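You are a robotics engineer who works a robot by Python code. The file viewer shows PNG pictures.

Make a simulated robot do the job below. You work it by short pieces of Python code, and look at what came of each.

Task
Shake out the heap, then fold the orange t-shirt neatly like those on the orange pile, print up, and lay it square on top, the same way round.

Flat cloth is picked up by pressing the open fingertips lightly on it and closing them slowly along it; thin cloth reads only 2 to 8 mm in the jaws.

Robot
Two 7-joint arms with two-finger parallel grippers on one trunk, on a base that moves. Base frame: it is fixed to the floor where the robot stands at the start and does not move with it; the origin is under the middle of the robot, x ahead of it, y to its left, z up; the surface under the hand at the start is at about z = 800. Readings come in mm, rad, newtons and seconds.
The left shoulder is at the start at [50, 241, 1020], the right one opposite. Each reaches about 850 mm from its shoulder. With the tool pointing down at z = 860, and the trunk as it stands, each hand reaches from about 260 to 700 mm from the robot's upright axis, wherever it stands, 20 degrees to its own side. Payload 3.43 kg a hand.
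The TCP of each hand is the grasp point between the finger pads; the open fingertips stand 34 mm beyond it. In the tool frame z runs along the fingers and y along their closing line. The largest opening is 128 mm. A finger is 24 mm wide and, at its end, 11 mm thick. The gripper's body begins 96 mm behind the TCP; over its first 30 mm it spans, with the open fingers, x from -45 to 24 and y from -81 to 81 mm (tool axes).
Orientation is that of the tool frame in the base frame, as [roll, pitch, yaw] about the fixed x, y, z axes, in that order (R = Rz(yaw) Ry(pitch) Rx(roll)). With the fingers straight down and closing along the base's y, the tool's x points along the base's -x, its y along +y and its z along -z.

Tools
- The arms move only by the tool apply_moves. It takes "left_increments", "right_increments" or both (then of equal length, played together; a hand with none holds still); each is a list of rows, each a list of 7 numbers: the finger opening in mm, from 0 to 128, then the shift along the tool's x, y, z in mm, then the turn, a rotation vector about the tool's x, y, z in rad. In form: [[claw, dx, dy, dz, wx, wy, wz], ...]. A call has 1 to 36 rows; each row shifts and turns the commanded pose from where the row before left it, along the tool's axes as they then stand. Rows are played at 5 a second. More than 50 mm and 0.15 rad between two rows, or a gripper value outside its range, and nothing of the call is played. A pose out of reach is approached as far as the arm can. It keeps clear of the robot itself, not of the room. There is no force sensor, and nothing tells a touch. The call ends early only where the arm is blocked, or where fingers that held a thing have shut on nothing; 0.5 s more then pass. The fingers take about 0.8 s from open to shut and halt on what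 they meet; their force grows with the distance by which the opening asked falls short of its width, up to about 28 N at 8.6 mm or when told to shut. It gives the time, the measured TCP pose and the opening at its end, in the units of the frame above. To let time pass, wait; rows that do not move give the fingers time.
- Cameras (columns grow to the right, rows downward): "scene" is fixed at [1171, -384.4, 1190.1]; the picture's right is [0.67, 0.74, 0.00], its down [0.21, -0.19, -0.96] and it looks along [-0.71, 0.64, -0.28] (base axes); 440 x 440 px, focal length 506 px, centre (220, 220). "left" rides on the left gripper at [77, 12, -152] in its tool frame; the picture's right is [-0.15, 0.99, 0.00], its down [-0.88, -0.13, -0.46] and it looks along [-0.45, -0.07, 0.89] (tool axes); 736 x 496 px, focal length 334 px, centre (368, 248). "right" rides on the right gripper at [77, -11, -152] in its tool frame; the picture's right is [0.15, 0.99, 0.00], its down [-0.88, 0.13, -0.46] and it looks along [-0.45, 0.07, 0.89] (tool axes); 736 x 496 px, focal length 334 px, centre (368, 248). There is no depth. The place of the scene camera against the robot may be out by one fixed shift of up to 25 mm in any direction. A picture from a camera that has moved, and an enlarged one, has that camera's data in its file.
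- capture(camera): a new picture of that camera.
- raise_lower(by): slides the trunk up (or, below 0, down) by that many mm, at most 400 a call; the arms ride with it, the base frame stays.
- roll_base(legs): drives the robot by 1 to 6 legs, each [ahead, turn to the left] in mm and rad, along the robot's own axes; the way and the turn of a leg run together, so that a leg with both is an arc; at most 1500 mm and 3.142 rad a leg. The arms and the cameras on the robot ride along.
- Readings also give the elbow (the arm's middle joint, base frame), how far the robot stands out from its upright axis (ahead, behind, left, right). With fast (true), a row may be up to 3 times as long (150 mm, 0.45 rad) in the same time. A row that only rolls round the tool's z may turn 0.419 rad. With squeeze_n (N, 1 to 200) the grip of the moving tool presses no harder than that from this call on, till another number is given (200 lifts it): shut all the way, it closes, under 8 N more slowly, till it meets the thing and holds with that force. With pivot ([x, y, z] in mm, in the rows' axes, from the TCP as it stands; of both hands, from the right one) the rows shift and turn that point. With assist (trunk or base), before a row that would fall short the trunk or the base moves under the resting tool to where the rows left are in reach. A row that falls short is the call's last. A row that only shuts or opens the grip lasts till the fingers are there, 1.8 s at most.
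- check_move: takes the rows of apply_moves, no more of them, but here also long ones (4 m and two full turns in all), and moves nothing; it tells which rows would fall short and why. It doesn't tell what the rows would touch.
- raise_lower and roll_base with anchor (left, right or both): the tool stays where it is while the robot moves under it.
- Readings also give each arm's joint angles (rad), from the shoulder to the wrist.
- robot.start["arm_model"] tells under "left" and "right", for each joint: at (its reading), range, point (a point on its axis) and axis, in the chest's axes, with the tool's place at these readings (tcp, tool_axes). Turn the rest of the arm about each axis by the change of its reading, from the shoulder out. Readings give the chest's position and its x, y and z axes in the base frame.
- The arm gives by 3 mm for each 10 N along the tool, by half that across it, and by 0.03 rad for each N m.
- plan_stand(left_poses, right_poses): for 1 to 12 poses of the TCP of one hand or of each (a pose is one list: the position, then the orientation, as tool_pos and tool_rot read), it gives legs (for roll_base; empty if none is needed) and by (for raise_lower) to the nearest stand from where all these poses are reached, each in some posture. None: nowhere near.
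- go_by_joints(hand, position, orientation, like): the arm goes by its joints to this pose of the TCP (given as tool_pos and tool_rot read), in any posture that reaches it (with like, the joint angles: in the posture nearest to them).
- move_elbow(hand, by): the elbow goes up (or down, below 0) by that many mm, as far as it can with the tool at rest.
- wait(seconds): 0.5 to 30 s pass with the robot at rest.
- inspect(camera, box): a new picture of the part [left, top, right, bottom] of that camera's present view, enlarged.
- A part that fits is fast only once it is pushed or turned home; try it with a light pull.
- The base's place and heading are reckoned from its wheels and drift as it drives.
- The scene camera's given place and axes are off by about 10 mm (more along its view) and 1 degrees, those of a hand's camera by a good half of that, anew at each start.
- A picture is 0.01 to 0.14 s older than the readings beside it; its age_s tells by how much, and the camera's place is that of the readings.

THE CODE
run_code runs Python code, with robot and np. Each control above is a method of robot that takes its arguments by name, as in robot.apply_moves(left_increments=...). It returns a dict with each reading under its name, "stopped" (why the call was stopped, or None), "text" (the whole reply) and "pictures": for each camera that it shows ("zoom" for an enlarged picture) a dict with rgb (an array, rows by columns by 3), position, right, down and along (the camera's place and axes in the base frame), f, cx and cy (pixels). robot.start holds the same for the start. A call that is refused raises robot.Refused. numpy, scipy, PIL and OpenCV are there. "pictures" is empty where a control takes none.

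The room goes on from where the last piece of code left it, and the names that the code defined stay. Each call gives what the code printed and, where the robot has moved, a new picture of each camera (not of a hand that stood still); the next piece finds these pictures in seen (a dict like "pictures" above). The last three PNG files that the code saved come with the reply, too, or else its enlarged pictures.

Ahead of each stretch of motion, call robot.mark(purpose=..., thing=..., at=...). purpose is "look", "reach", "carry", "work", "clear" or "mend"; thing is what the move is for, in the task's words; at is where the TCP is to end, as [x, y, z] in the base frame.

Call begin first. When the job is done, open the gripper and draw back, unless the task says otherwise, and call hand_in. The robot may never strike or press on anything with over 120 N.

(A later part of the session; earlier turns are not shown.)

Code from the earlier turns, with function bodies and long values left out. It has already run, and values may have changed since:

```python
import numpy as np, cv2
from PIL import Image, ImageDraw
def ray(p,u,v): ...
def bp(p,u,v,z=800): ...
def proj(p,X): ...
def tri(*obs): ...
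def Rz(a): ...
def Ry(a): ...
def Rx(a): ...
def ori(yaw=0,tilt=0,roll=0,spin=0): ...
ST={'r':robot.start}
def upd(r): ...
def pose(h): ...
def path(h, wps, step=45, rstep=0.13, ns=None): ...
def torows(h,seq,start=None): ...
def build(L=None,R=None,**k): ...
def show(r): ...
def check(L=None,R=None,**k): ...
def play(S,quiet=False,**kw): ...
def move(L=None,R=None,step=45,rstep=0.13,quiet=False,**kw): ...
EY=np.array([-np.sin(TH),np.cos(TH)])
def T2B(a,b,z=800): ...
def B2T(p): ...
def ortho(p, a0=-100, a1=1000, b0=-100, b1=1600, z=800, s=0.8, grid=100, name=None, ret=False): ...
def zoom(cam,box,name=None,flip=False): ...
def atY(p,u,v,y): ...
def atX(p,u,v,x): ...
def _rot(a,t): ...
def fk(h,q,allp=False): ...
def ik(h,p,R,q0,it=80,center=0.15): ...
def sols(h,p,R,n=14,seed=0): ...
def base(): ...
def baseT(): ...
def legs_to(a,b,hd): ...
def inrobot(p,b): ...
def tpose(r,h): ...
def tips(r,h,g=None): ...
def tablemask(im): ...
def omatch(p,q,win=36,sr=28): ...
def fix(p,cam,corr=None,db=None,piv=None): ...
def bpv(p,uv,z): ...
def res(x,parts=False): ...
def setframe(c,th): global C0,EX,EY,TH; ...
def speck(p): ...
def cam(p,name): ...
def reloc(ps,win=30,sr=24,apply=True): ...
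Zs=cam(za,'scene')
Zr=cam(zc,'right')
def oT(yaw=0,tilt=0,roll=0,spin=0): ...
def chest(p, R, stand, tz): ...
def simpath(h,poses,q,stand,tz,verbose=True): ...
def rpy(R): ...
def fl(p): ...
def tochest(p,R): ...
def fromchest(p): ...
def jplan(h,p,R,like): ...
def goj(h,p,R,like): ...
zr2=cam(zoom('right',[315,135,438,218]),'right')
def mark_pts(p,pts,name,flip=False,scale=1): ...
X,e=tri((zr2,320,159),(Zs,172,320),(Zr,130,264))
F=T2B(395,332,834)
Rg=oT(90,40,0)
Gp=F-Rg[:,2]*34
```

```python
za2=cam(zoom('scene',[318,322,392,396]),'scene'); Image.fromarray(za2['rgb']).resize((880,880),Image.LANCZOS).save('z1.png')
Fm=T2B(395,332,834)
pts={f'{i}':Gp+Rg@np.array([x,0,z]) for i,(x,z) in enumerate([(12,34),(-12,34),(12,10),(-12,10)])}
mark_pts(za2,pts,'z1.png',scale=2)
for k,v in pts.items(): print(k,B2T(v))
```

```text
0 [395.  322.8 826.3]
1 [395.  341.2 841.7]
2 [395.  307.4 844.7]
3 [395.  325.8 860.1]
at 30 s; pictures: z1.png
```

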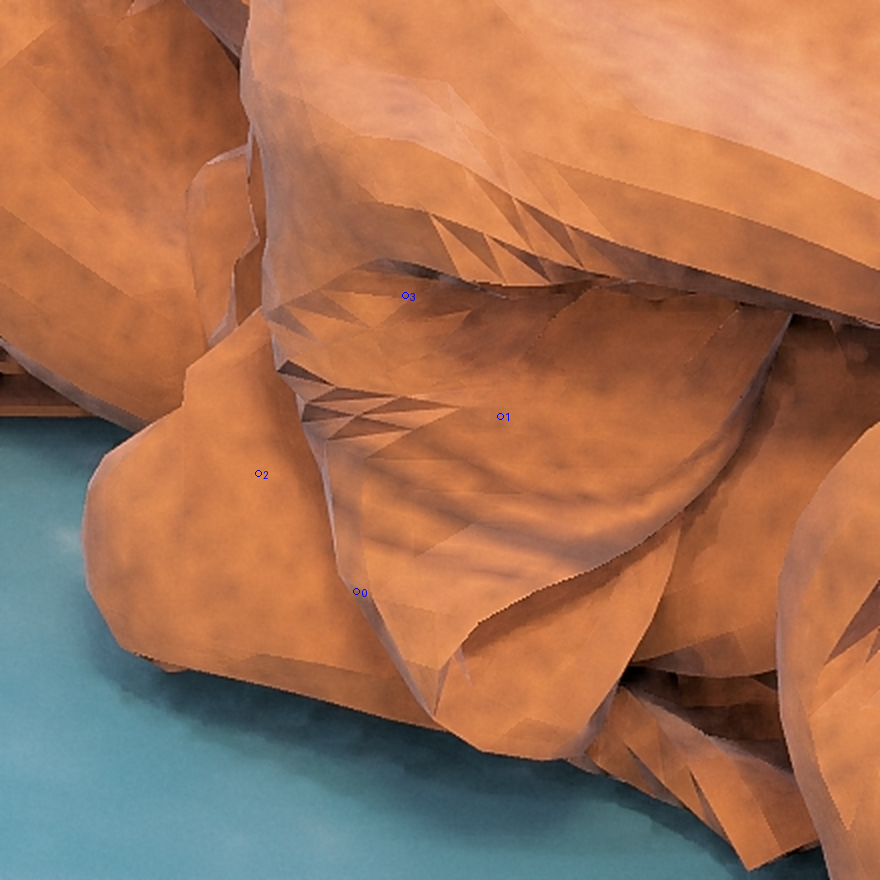

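```python
F=T2B(398,350,826);Rg=oT(90,42,0); Gp=F-Rg[:,2]*34
robot.mark(purpose='mend',thing='a corner of the orange t-shirt in the heap',at=fl(Gp))
r=move(R=[(Gp-Rg[:,2]*80,Rg,60,5),(Gp,Rg,60,4)],quiet=True)
zoom('right',[270,130,470,300],'z1.png',True)
r=move(R=[(None,None,0,6)])
zoom('right',[270,130,470,300],'z2.png',True); zoom('scene',[290,290,410,410],'z3.png')
```

```text
t 44.9 stopped None
  left [717.4, 506.8, 1200.2] [3.136, 1.045, 2.313] gap 128.0 q [0.59, 2.22, -0.098, 1.724, 2.775, -1.077, -0.564] elb [316.0, 717.0, 1185.0]
  right [859.8, 95.0, 851.4] [-3.138, 0.742, -1.777] gap 7.8 q [1.431, 0.202, -1.147, 0.75, 1.84, -1.375, -1.101] elb [535.0, -123.0, 985.0]
  base [249.2, 226.4, -0.208] trunk [-191.0, 210.0]
at 45 s; pictures: scene, right, z1.png, z2.png, z3.png
```

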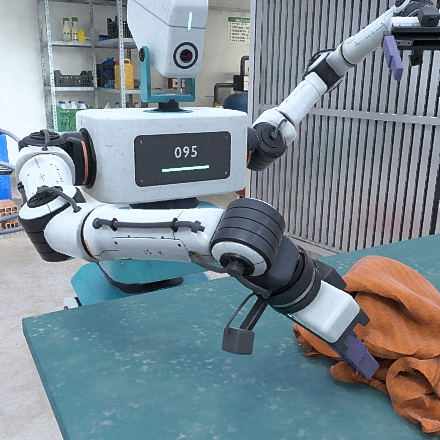

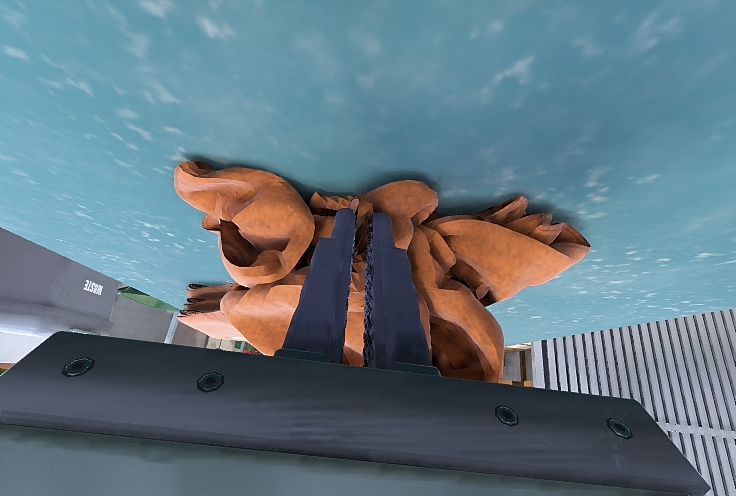

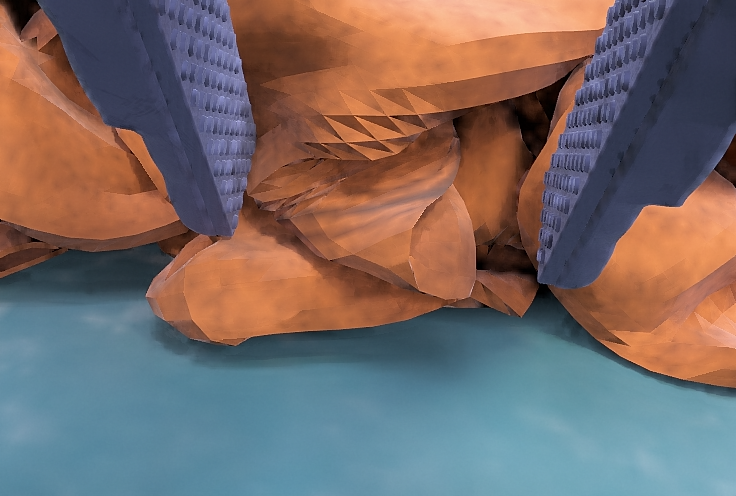

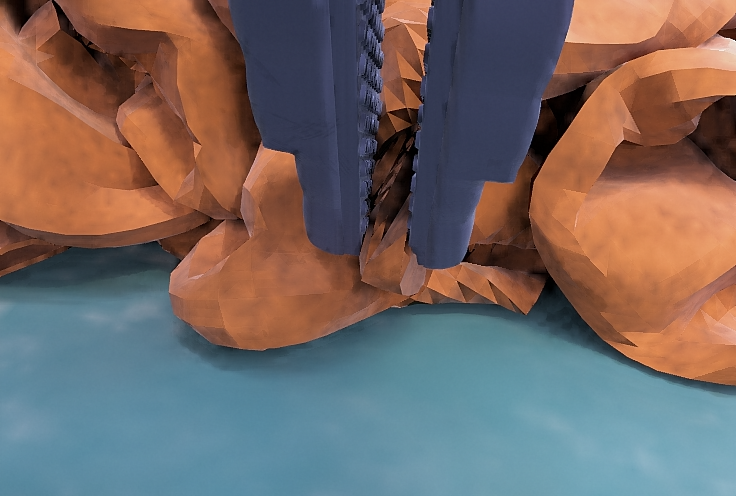

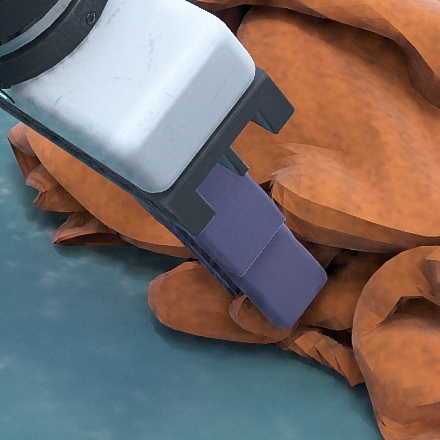

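```python
robot.mark(purpose='work',thing='the orange t-shirt: lift it out of the heap',at=fl(T2B(290,320,1250)))
r=move(R=[(T2B(385,305,920),oT(85,44),0,3),(T2B(340,320,1080),oT(60,55),0,5),(T2B(290,320,1250),oT(35,70),0,5)])
p=robot.capture(camera='left')
```

```text
t 48.0 stopped None
  left [717.7, 506.8, 1200.0] [3.136, 1.045, 2.314] gap 128.0 q [0.59, 2.218, -0.098, 1.726, 2.773, -1.075, -0.564] elb [316.0, 717.0, 1185.0]
  right [753.5, 112.7, 1250.4] [-3.138, 1.217, -2.754] gap 7.0 q [2.068, 0.508, -1.124, 1.681, 1.323, -1.237, 0.74] elb [454.0, -198.0, 1161.0]
  base [249.2, 226.4, -0.208] trunk [-191.0, 210.0]
at 48 s; pictures: scene, right
```

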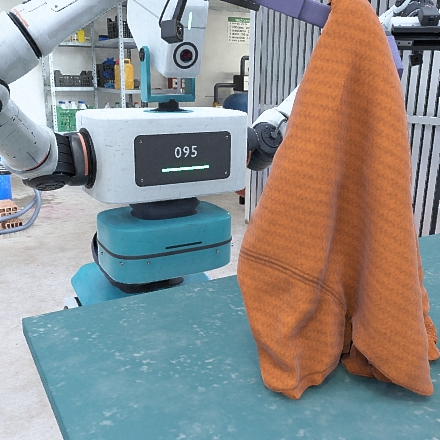

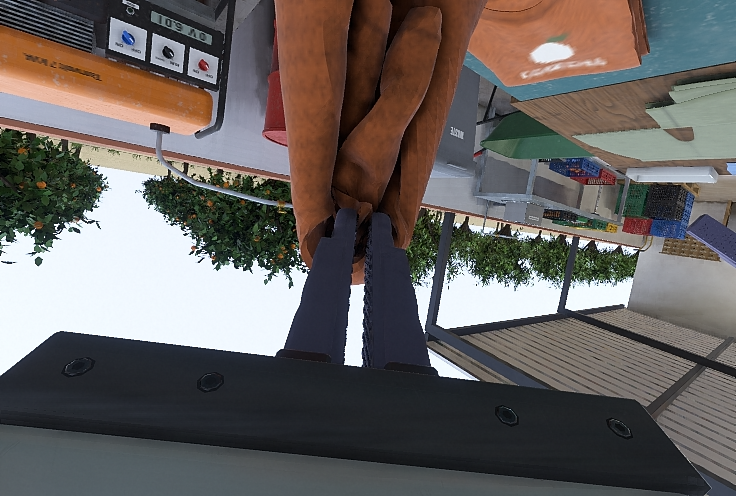

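```python
robot.mark(purpose='work',thing='the orange t-shirt: lift it clear of the table',at=fl(T2B(260,330,1660)))
r=upd(robot.raise_lower(by=200)); show(r)
r=move(R=[(T2B(260,330,1660),oT(30,90),0,6)])
def shot(name,flip=True,fn=None,scale=1):
    p=robot.capture(camera=name)['pictures'][name]; I=Image.fromarray(p['rgb'])
    if flip and name!='scene': I=I.rotate(180)
    if scale!=1: I=I.resize((int(I.width*scale),int(I.height*scale)),Image.LANCZOS)
    if fn: I.save(fn)
    return cam(p,name)
pl=shot('left',fn='l.png')
```

```text
t 51.2 stopped None
  left [717.6, 506.2, 1399.9] [3.136, 1.045, 2.312] gap 128.0 q [0.588, 2.224, -0.098, 1.724, 2.78, -1.075, -0.567] elb [315.0, 716.0, 1386.0]
  right [754.0, 112.4, 1449.5] [-3.138, 1.217, -2.751] gap 7.0 q [2.079, 0.513, -1.14, 1.679, 1.333, -1.223, 0.738] elb [451.0, -200.0, 1362.0]
  base [249.3, 226.4, -0.208] trunk [-391.0, 10.0]
t 53.1 stopped None
  left [717.3, 506.8, 1400.0] [3.136, 1.045, 2.312] gap 128.0 q [0.59, 2.224, -0.099, 1.724, 2.78, -1.075, -0.567] elb [315.0, 716.0, 1386.0]
  right [723.7, 127.0, 1660.4] [-0.363, 1.566, -0.052] gap 7.0 q [2.36, 0.318, -1.068, 1.285, 1.204, -1.161, 0.702] elb [429.0, -137.0, 1439.0]
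  base [249.3, 226.4, -0.208] trunk [-391.0, 10.0]
at 53 s; pictures: scene, right, left, l.png
```

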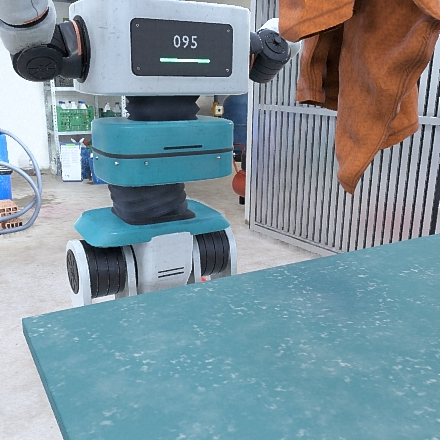

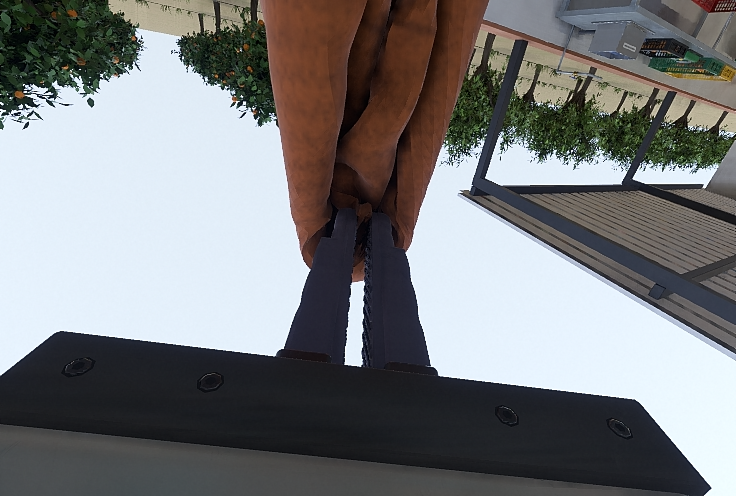

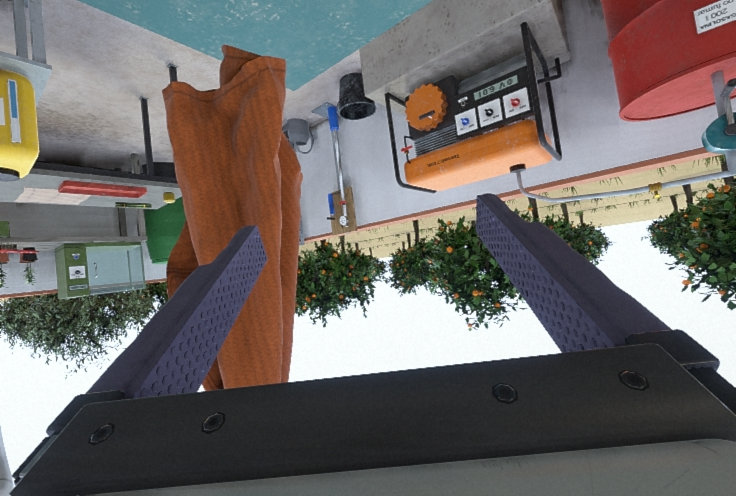

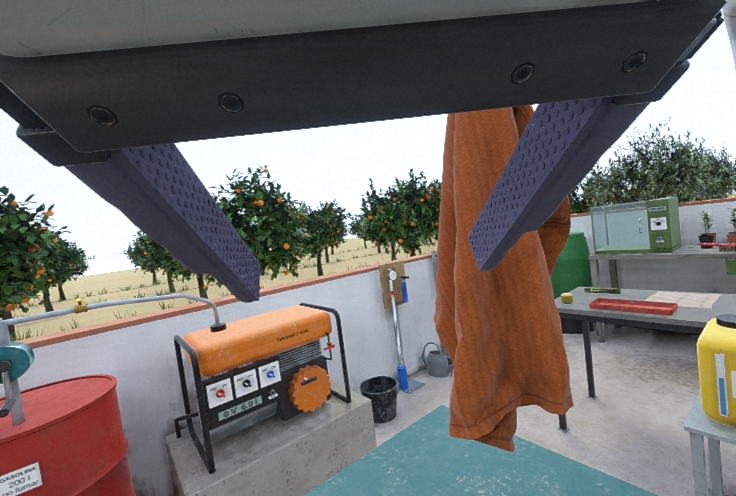

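```python
zs=cam(zoom('scene',[255,0,440,200]),'scene'); Image.fromarray(zs['rgb']).resize((880,880),Image.LANCZOS).save('z1.png')
zl=cam(zoom('left',[100,30,370,212],'z2.png',True),'left')
zr=cam(zoom('right',[150,0,580,290],'z3.png',True),'right')
X,e=tri((cam(seen['scene'],'scene'),351,193),(pl,223,46)); print(B2T(X),e)
X,e=tri((cam(seen['scene'],'scene'),418,127),(pl,285,60)); print(B2T(X),e)
```

```text
[ 322.6  360.4 1037.8] [9.1, 9.1]
[ 332.2  473.2 1115.2] [0.1, 0.1]
at 54 s; pictures: z1.png, z2.png, z3.png
```

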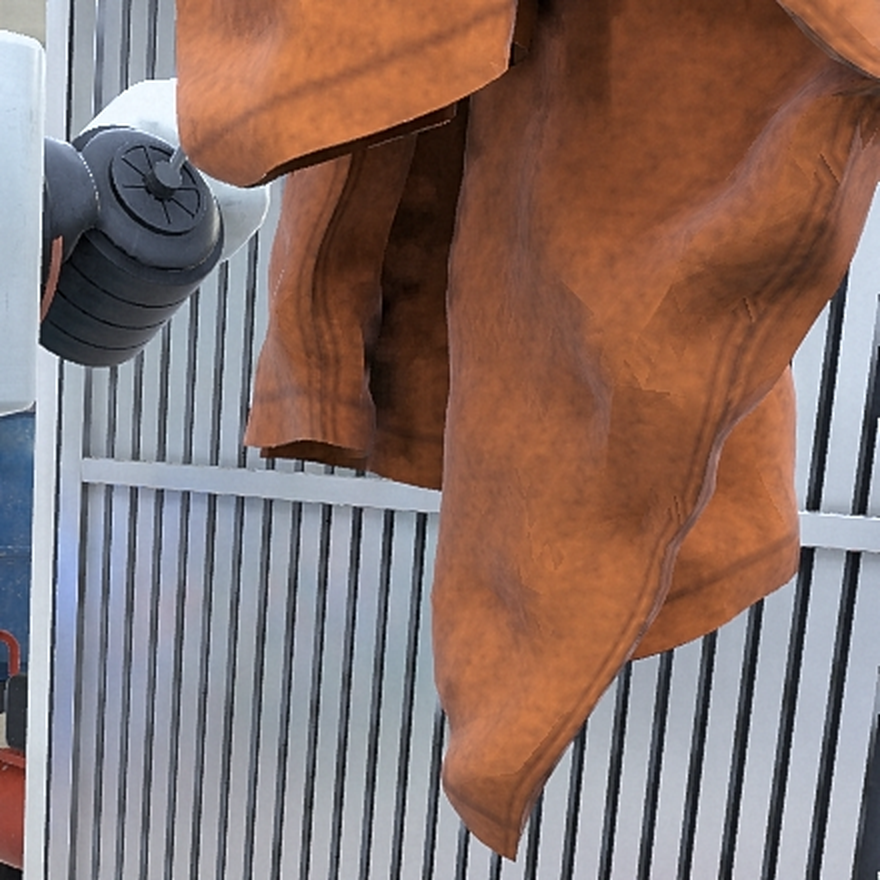

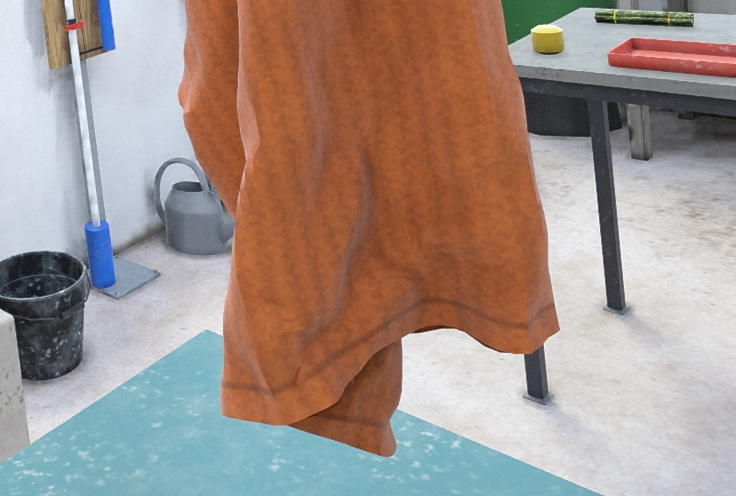

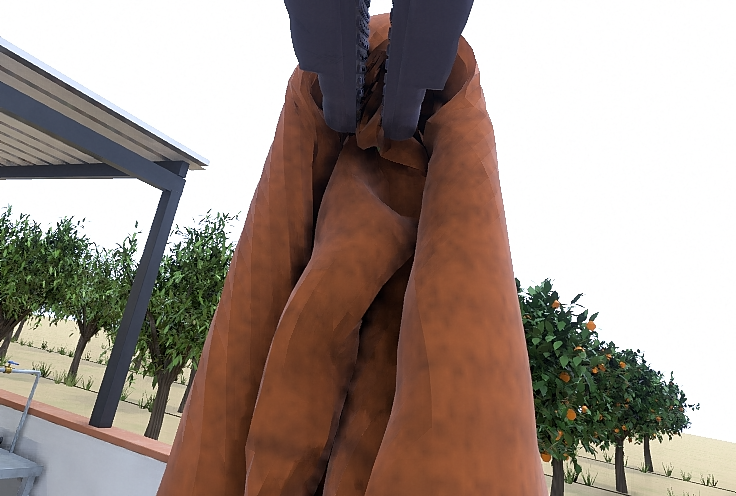

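```python
robot.mark(purpose='work',thing='the orange t-shirt: shake it out',at=fl(T2B(260,330,1480)))
p0,R0=pose('right'); up=np.array([0,0,1.]); side=np.r_[EY,0]
seq=[(p0+up*dz+side*dy,R0,0) for dz,dy in [(-110,35),(0,-35),(-120,35),(-10,-35),(-130,30),(-40,-20),(-130,0),(-180,0),(-180,0)]]
r=play({'right':seq},fast=True)
robot.mark(purpose='reach',thing='a sleeve of the orange t-shirt',at=fl(T2B(110,620,1250)))
rr=check(L=[(T2B(110,620,1250),oT(-55,58),None)])
```

```text
t 56.9 stopped None
  left [717.1, 506.6, 1400.1] [3.136, 1.045, 2.312] gap 128.0 q [0.59, 2.224, -0.099, 1.724, 2.78, -1.077, -0.567] elb [315.0, 716.0, 1386.0]
  right [723.9, 126.2, 1480.4] [-0.248, 1.564, 0.061] gap 6.8 q [2.08, 0.574, -1.189, 1.976, 0.876, -1.134, 1.159] elb [441.0, -214.0, 1358.0]
  base [249.3, 226.4, -0.208] trunk [-391.0, 10.0]
every row is in reach
at 57 s; pictures: scene, right
```

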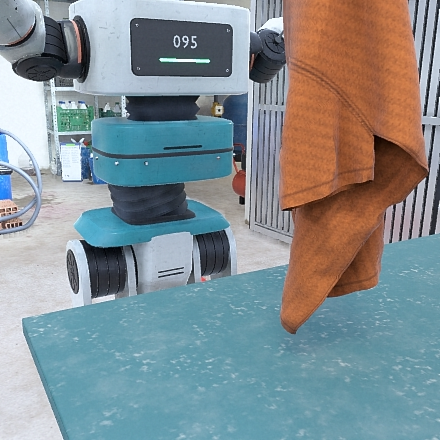

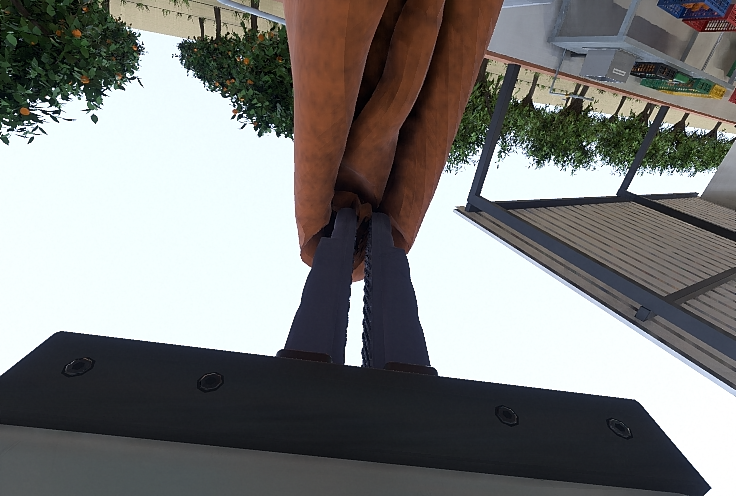

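```python
r=move(L=[(T2B(110,620,1250),oT(-55,58),None)])
pl=shot('left',fn='l.png',scale=1.5)
zs=cam(zoom('scene',[220,0,440,220]),'scene'); Image.fromarray(zs['rgb']).resize((880,880),Image.LANCZOS).save('z1.png')
zs2=cam(zoom('scene',[250,150,440,340]),'scene'); Image.fromarray(zs2['rgb']).resize((880,880),Image.LANCZOS).save('z2.png')
```

```text
t 61.6 stopped None
  left [641.1, 441.8, 1250.4] [-3.136, 1.018, 1.969] gap 128.0 q [1.18, 1.986, -0.709, 2.183, 2.62, -1.052, -0.703] elb [313.0, 759.0, 1276.0]
  right [724.5, 126.6, 1480.7] [-0.56, 1.567, -0.251] gap 6.8 q [2.082, 0.572, -1.189, 1.97, 0.883, -1.134, 1.154] elb [441.0, -214.0, 1358.0]
  base [249.2, 226.4, -0.208] trunk [-391.0, 10.0]
at 62 s; pictures: scene, right, left, l.png, z1.png, z2.png
```

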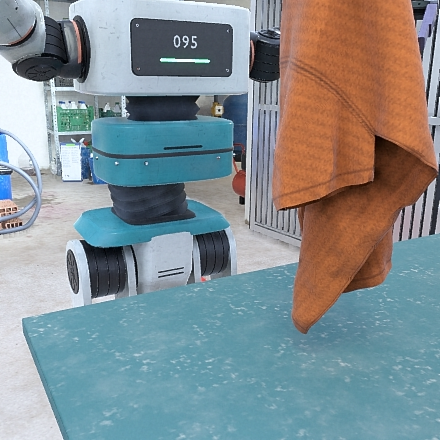

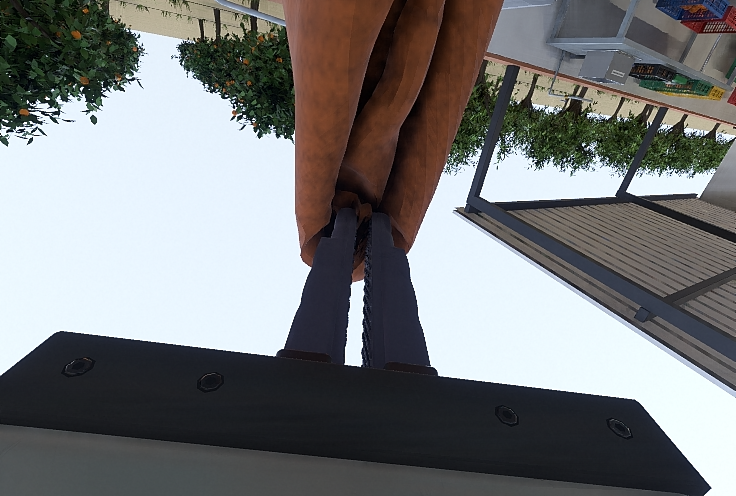

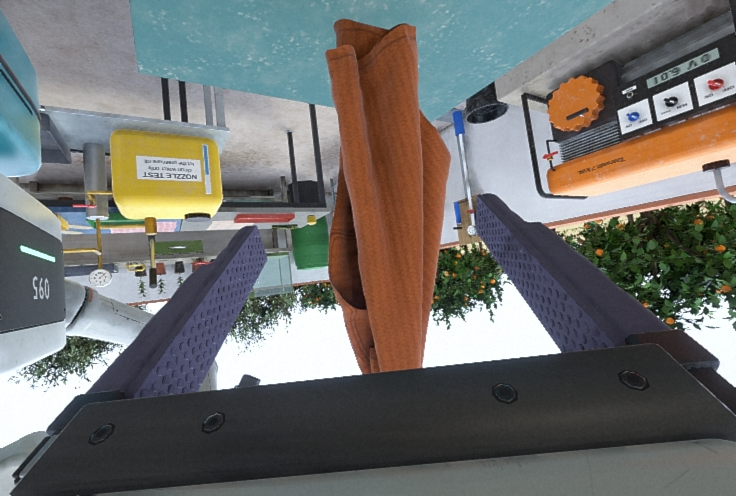

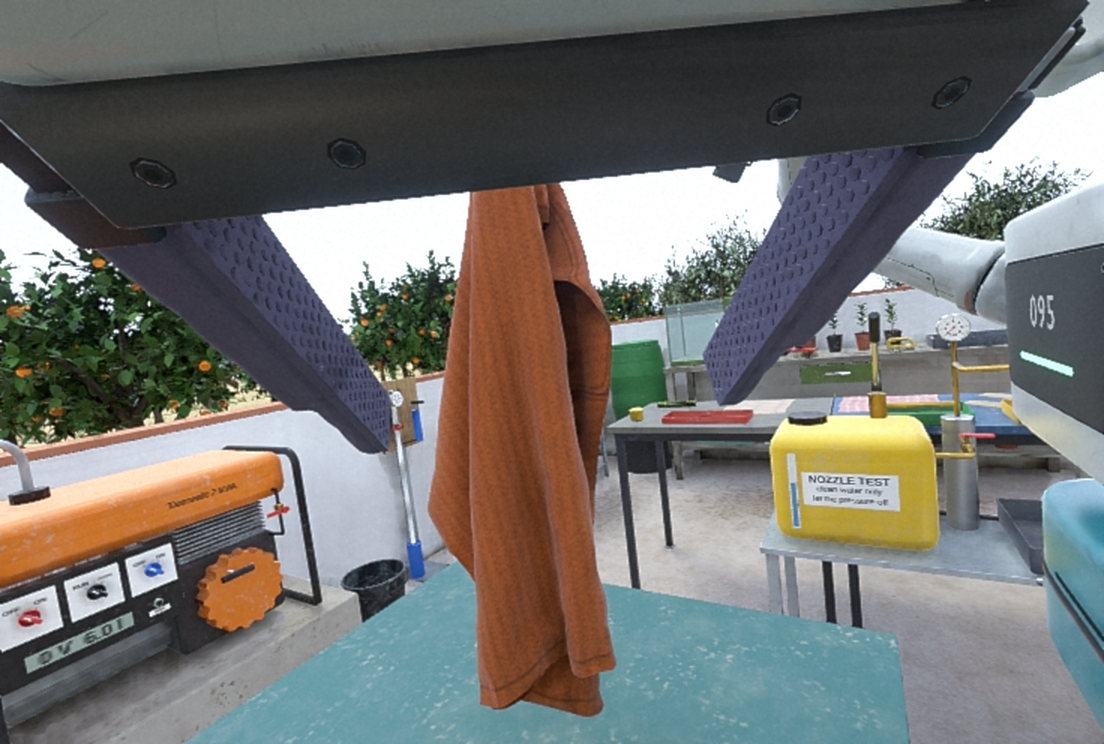

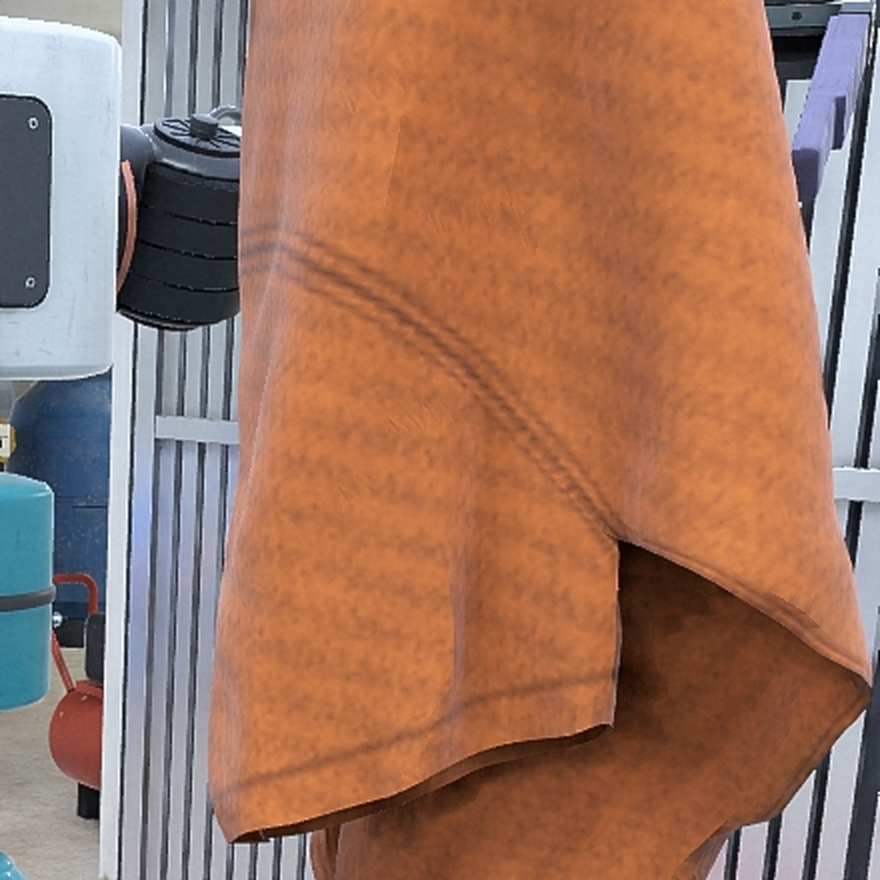

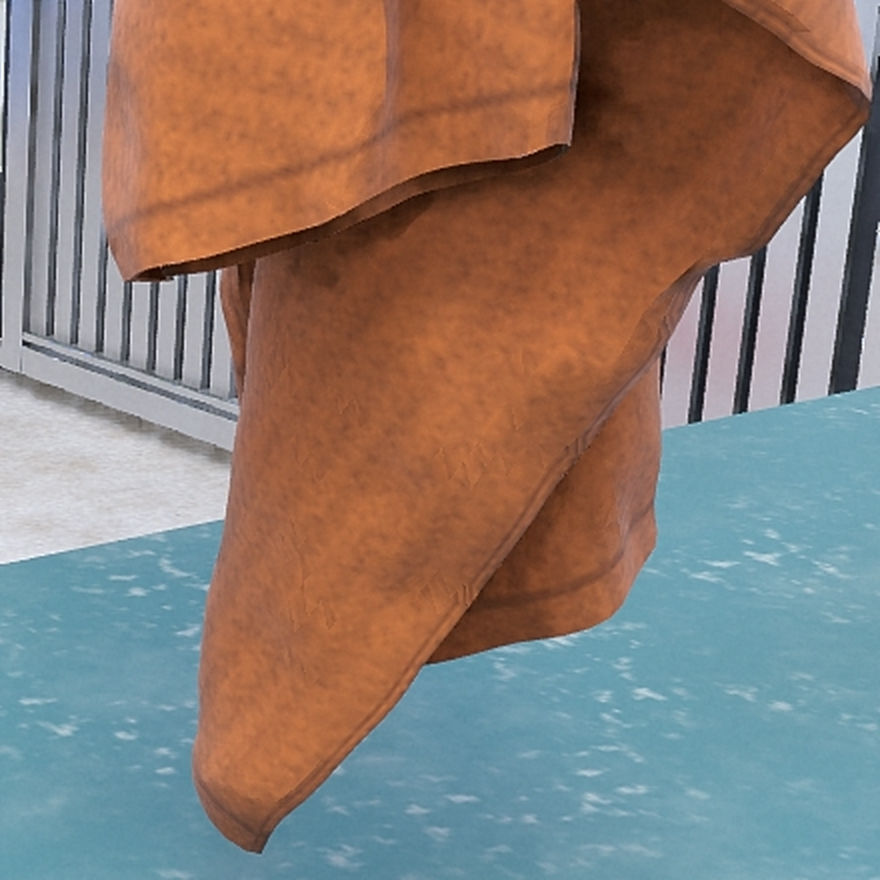

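```python
Sc=cam(seen['scene'],'scene')
X,e=tri((zs2,131,426),(pl,338,21)); print('hem corner',B2T(X),e)
X,e=tri((zs,433,344),(pl,450,157)); print('far fold',B2T(X),e)
o,d=ray(zs,116,421)
for t in (580,620,660,700): print(t,B2T(o+d*t),proj(pl,o+d*t))
B=dict(Sc); r=ST['r']; M=np.array(r['chest axes']); B['position']=M@(Sc['position']-np.r_[r['chest position'][:2],0])
for k in ('right','down','along'): B[k]=M@Sc[k]
print('pelvis',atY(B,171,272,0),'teal low',atY(B,168,233,0),'slot',atY(B,182,149,0),'disp',atY(B,184,48,0),'hip drum',[atY(B,128,270,y) for y in (-60,-80,-100)])
st=tuple(baseT()); q0=np.array(r['left_joint angles'])
for nm,s1,s2 in [('grasp cam below, roll +',0,1),('grasp cam below, roll -',0,-1)]:
    print(nm)
    seq=[(T2B(200,470,1080),oT(-30,80)),(T2B(300,390,1070),oT(-30,80)),(T2B(300,480,1300),oT(-30,85,0,90*s2)),(T2B(280,500,1650),oT(-30,90,0,179*s2)),(T2B(480,700,1530),oT(0,100,0,179*s2)),(T2B(60,520,1060),oT(-70,70,0,179*s2)),(T2B(270,500,840),oT(-70,50,0,179*s2))]
    simpath('left',seq,q0,st,200)
```

```text
hem corner [298.1 324.1 834.9] [8.7, 8.7]
far fold [ 441.2  378.8 1080.6] [0.2, 0.2]
580 [ 343.8  242.  1030.5] [356.8 153.5]
620 [ 312.6  264.9 1020.4] [347.1 141.7]
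660 [ 281.5  287.8 1010.3] [336.3 128.5]
700 [ 250.3  310.7 1000.1] [324.  113.5]
pelvis [ 68.2   0.  760.1] teal low [ 55.    0.  846.3] slot [ 129.     0.  1038.6] disp [ 140.5    0.  1224.8] hip drum [array([-43.8, -60. , 736.4]), array([ 15.2, -80. , 760.8]), array([  74.1, -100. ,  785.1])]
grasp cam below, roll +
   [ 200.  470. 1080.] [1.12, 1.34, -1.63, 2.51, -0.4, -0.75, 1.63] worst 99 end 58 minmargin 0.00(j4)
   [ 300.  390. 1070.] [1.13, 0.88, -1.5, 2.23, -0.18, -0.83, 1.46] worst 0 end 0 minmargin 0.28(j4)
   [ 300.  480. 1300.] [1.09, 0.99, -0.61, 2.27, 0.84, -0.93, 2.28] worst 0 end 0 minmargin 0.25(j4)
   [ 280.  500. 1650.] [1.97, -0.07, 0.25, 1.34, 0.37, -1.81, 3.0] worst 0 end 0 minmargin 0.00(j7)
   [ 480.  700. 1530.] [1.65, -0.12, 0.65, 1.23, -0.03, -1.09, 2.48] worst 0 end 0 minmargin 0.29(j2)
   [  60.  520. 1060.] [-0.38, 0.52, 0.63, 2.46, 1.88, -1.47, 2.31] worst 0 end 0 minmargin 0.06(j4)
   [270. 500. 840.] [0.3, 0.58, -0.31, 1.57, 1.38, -1.2, 2.05] worst 0 end 0 minmargin 0.80(j6)
grasp cam below, roll -
   [ 200.  470. 1080.] [1.12, 1.34, -1.63, 2.51, -0.4, -0.75, 1.63] worst 99 end 58 minmargin 0.00(j4)
   [ 300.  390. 1070.] [1.13, 0.88, -1.5, 2.23, -0.18, -0.83, 1.46] worst 0 end 0 minmargin 0.28(j4)
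   [ 300.  480. 1300.] [1.91, 1.2, -1.56, 2.27, 0.71, -0.62, -0.43] worst 0 end 0 minmargin 0.24(j4)
   [ 280.  500. 1650.] [2.33, 0.71, -1.11, 1.35, 1.52, -1.09, -2.75] worst 0 end 0 minmargin 0.25(j7)
   [ 480.  700. 1530.] [2.04, 0.85, -1.42, 1.23, 0.83, -0.57, -2.4] worst 0 end 0 minmargin 0.60(j7)
   [  60.  520. 1060.] [2.82, 2.57, -2.44, 2.51, 1.78, -1.6, -3.0] worst 189 end 187 minmargin 0.00(j2)
   [270. 500. 840.] [2.97, 2.57, -2.57, 1.68, 1.54, -1.34, -3.0] worst 581 end 581 minmargin 0.00(j1)
at 62 s; pictures: none, as the robot has not moved
```

```python
Lw=[(T2B(215,470,1100),oT(-32,70),90)];Rw=[(T2B(400,350,1500),oT(-30,100),0,12)]
rr=check(L=Lw,R=Rw)
if 'every row' in rr['text']:
    robot.mark(purpose='reach',thing='the cuff of the orange t-shirt',at=fl(Lw[0][0]))
    r=move(L=Lw,R=Rw); r=upd(robot.wait(seconds=2))
    pl=shot('left',fn='l.png',scale=1.5)
```

```text
left hand would fall short: row 7, 8, 9, 10, 11, 12 (row 7: joint 4 at its end (1 is at the shoulder); short by 10.0 mm and 0.017 rad; the last pose is in reach with the trunk moved by -150.0 mm; with assist the robot looks for a place from which the rows are in reach)
right hand would fall short: row 12 (row 12: the arm would meet the robot's body; short by 9.0 mm and 0.07 rad; no clear posture reaches the last pose from here; it does with the base 100.0 mm ahead and 0.0 to the left; it does with the tool turned by [0.105, 0.157, 0.175] rad about the base axes; with assist the robot looks for a place from which the rows are in reach)
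at 62 s; pictures: scene
```

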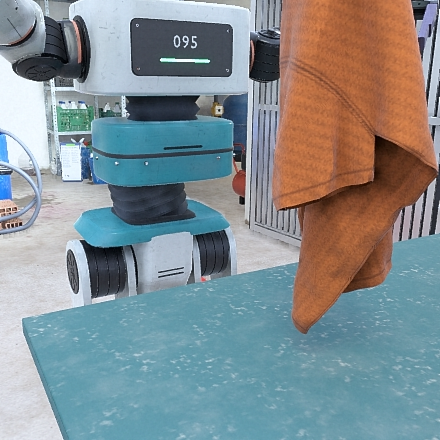

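```python
def chk(L=None,R=None,**k):
    S=build(L,R,**k); a={h+'_increments':torows(h,s) for h,s in S.items()}
    n=len(list(a.values())[0])
    if n>36:
        S={h:s[1::2]+([s[-1]] if n%2 else []) for h,s in S.items()}; a={h+'_increments':torows(h,s) for h,s in S.items()}
    t=robot.check_move(**a)['text']; print(n,t); return 'short' not in t
for Rw in ([(T2B(400,310,1500),oT(-25,95),0)],[(T2B(420,330,1500),oT(-20,90),0)],[(T2B(390,290,1500),oT(-30,90),0)]): chk(R=Rw)
for Lw in ([(T2B(250,440,1080),oT(-30,65),90)],[(T2B(240,430,1050),oT(-25,70),90)],[(T2B(250,420,1060),oT(-30,65),90),(T2B(380,265,1035),oT(-15,75),90)]): chk(L=Lw)
```

```text
8 every row is in reach
7 every row is in reach
9 every row is in reach
7 every row is in reach
7 left hand would fall short: row 3, 4, 5, 6, 7 (row 3: joint 4 at its end (1 is at the shoulder); short by 6.0 mm and 0.017 rad; another posture of the arm reaches the last pose; with assist the robot looks for a place from which the rows are in reach)
12 left hand would fall short: row 5, 6 (row 5: joint 4 at its end (1 is at the shoulder); short by 44.0 mm and 0.07 rad; another posture of the arm reaches the last pose; with assist the robot looks for a place from which the rows are in reach)
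at 62 s; pictures: scene
```

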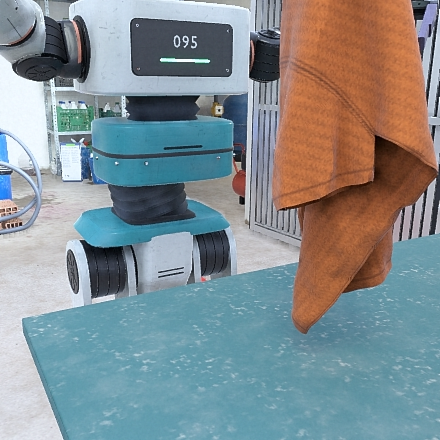

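```python
Lw=[(T2B(225,560,1150),oT(-42,62),110),(T2B(265,440,1075),oT(-30,66),90)]
Rw=[(T2B(330,320,1490),oT(2,92),0,6),(T2B(400,310,1500),oT(-25,95),0,6)]
if chk(L=Lw,R=Rw):
    robot.mark(purpose='reach',thing='the cuff of the orange t-shirt',at=fl(Lw[-1][0]))
    r=move(L=Lw,R=Rw); r=upd(robot.wait(seconds=2))
    pl=shot('left',fn='l.png',scale=1.5)
```

```text
12 every row is in reach
t 64.8 stopped None
  left [753.9, 233.2, 1073.5] [-3.142, 1.15, 2.403] gap 89.9 q [0.628, 0.867, -0.738, 2.382, 0.48, -1.045, 0.712] elb [529.0, 650.0, 1059.0]
  right [857.7, 77.5, 1499.9] [-0.009, 1.485, -0.665] gap 6.1 q [2.18, -0.119, -1.557, 1.025, 0.454, -1.637, 1.312] elb [503.0, -13.0, 1395.0]
  base [249.2, 226.4, -0.208] trunk [-391.0, 10.0]
at 67 s; pictures: scene, right, left, l.png
```

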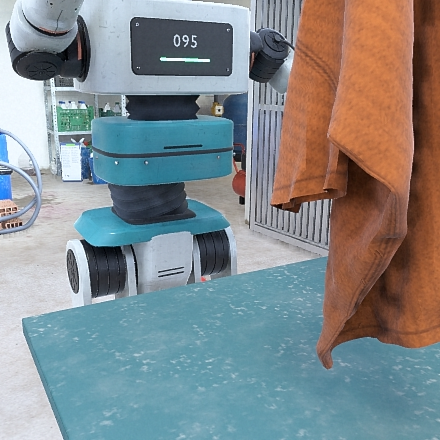

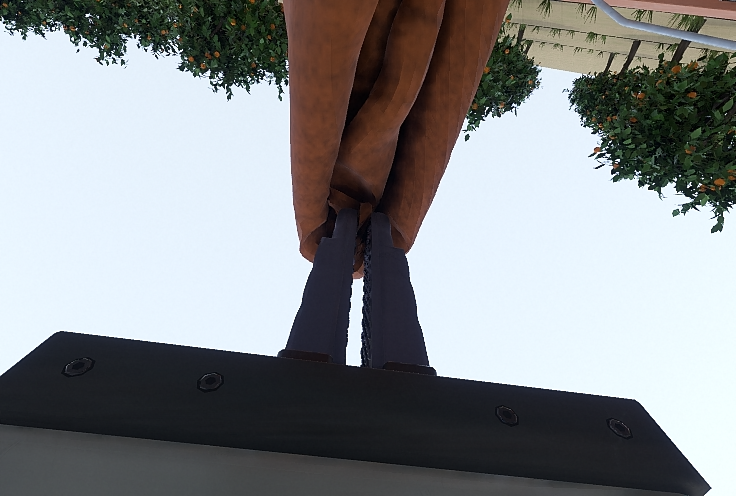

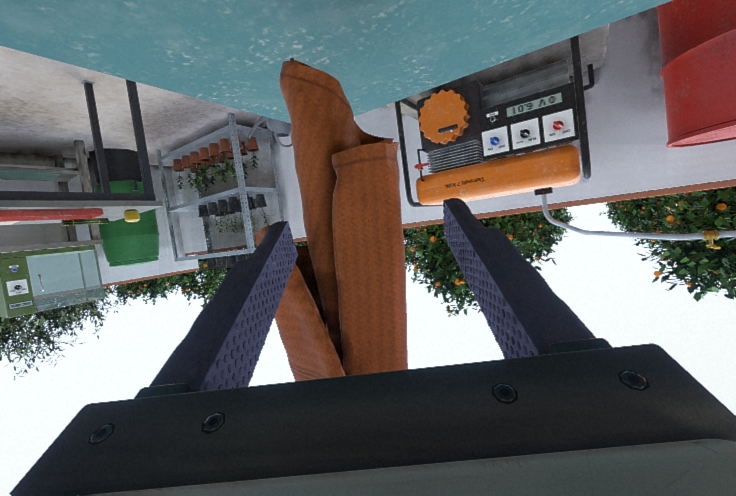

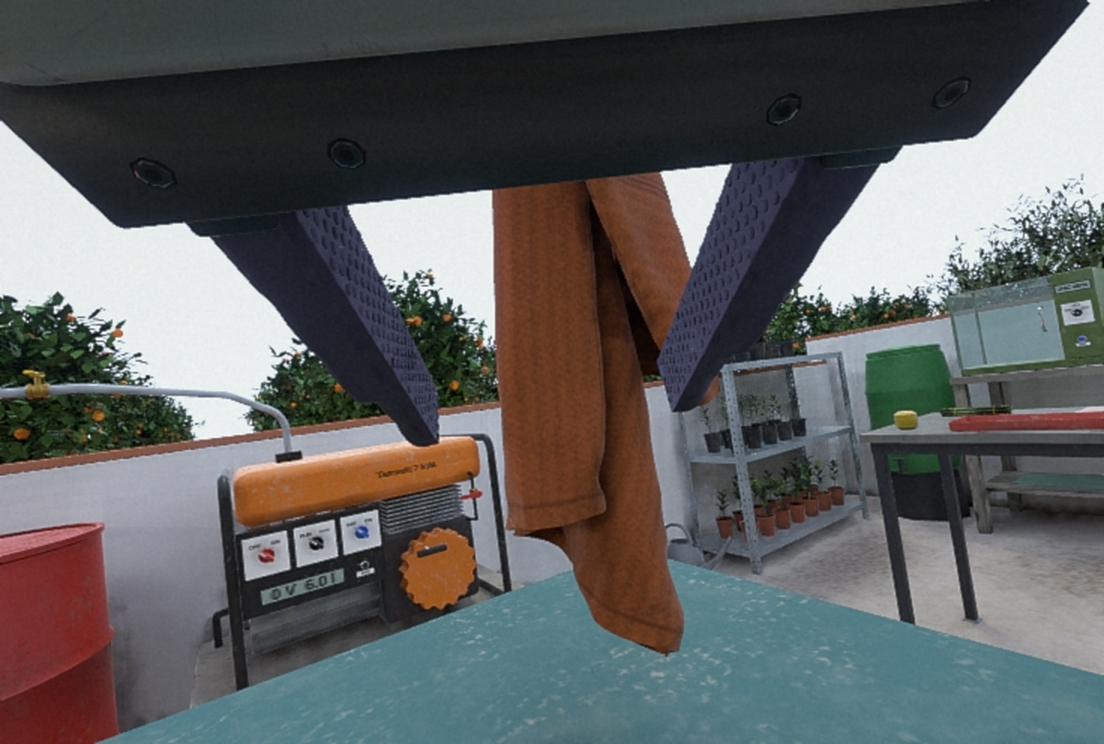

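```python
zs=cam(zoom('scene',[240,110,360,230]),'scene'); Image.fromarray(zs['rgb']).resize((880,880),Image.LANCZOS).save('z1.png')
zl=cam(zoom('left',[200,200,400,335],'z2.png'),'left')
pl=shot('left');ps=shot('scene')
X,e=tri((ps,272,204),(pl,257,238)); print('cuff corner',B2T(X),e)
X,e=tri((ps,327,369),(pl,291,59)); print('hem corner',B2T(X),e)
```

```text
cuff corner [ 390.9  199.8 1053.3] [0.2, 0.2]
hem corner [416.2 269.9 857.6] [1.5, 1.5]
at 69 s; pictures: z1.png, z2.png
```

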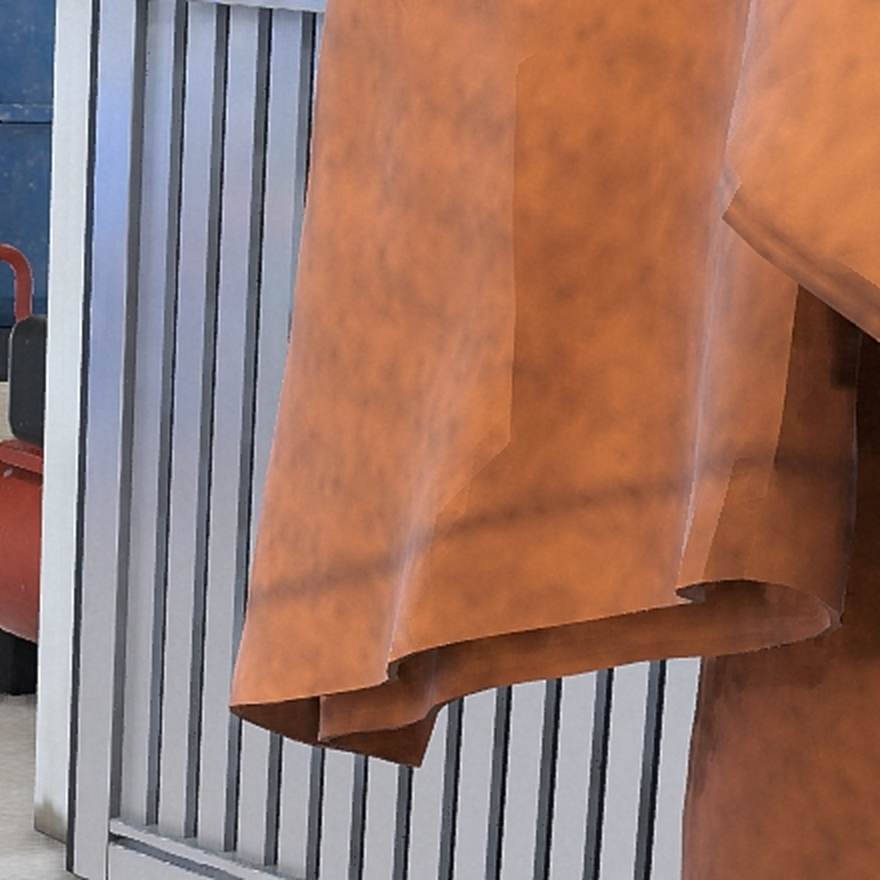

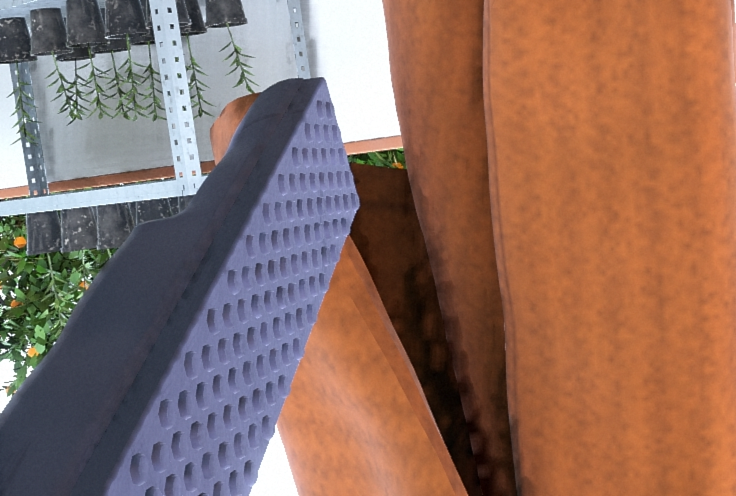

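```python
def on_line(pa,ua,pb,l0,l1):
    # point on the ray ua of camera pa that projects onto the line l0-l1 in camera pb
    o,d=ray(pa,*ua); ob,d0=ray(pb,*l0); _,d1=ray(pb,*l1); n=np.cross(d0,d1); return o+d*((ob-o)@n)/(d@n)
X=on_line(zs,(209,382.5),zl,(470,495),(345,240)); print('seam corner',B2T(X),proj(zl,X))
X2=on_line(zs,(115.5,354),zl,(300,495),(212,140)); print('outer fold',B2T(X2),proj(zl,X2))
X3=on_line(zs,(420,313),zl,(350,165),(405,170)); print('cuff low?',B2T(X3),proj(zl,X3))
Rg=oT(-35,75); Pp=X+np.array([0,0,15])-Rg[:,2]*125
if chk(L=[(Pp,Rg,70)]):
    robot.mark(purpose='reach',thing='the cuff of the orange t-shirt',at=fl(X))
    r=move(L=[(Pp,Rg,70,5)])
    zl2=cam(zoom('left',[250,130,490,292],'z1.png',True),'left')
    zs2=cam(zoom('scene',[240,130,350,240]),'scene'); Image.fromarray(zs2['rgb']).resize((880,880),Image.LANCZOS).save('z2.png')
```

```text
seam corner [ 388.9  233.8 1038. ] [267.5  81.8]
outer fold [ 393.9  197.  1051.8] [210.9 135.6]
cuff low? [ 473.5  229.7 1076.7] [450.4 174.1]
4 every row is in reach
t 70.6 stopped None
  left [748.6, 92.9, 1085.5] [3.131, 1.307, 2.304] gap 70.0 q [0.707, 0.429, -0.934, 2.161, 0.152, -1.028, 0.703] elb [564.0, 526.0, 1008.0]
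  right [857.8, 77.1, 1499.8] [-0.002, 1.485, -0.655] gap 6.1 q [2.18, -0.115, -1.555, 1.028, 0.454, -1.635, 1.312] elb [503.1, -14.0, 1395.0]
  base [249.2, 226.4, -0.208] trunk [-391.0, 10.0]
at 71 s; pictures: scene, left, z1.png, z2.png
```

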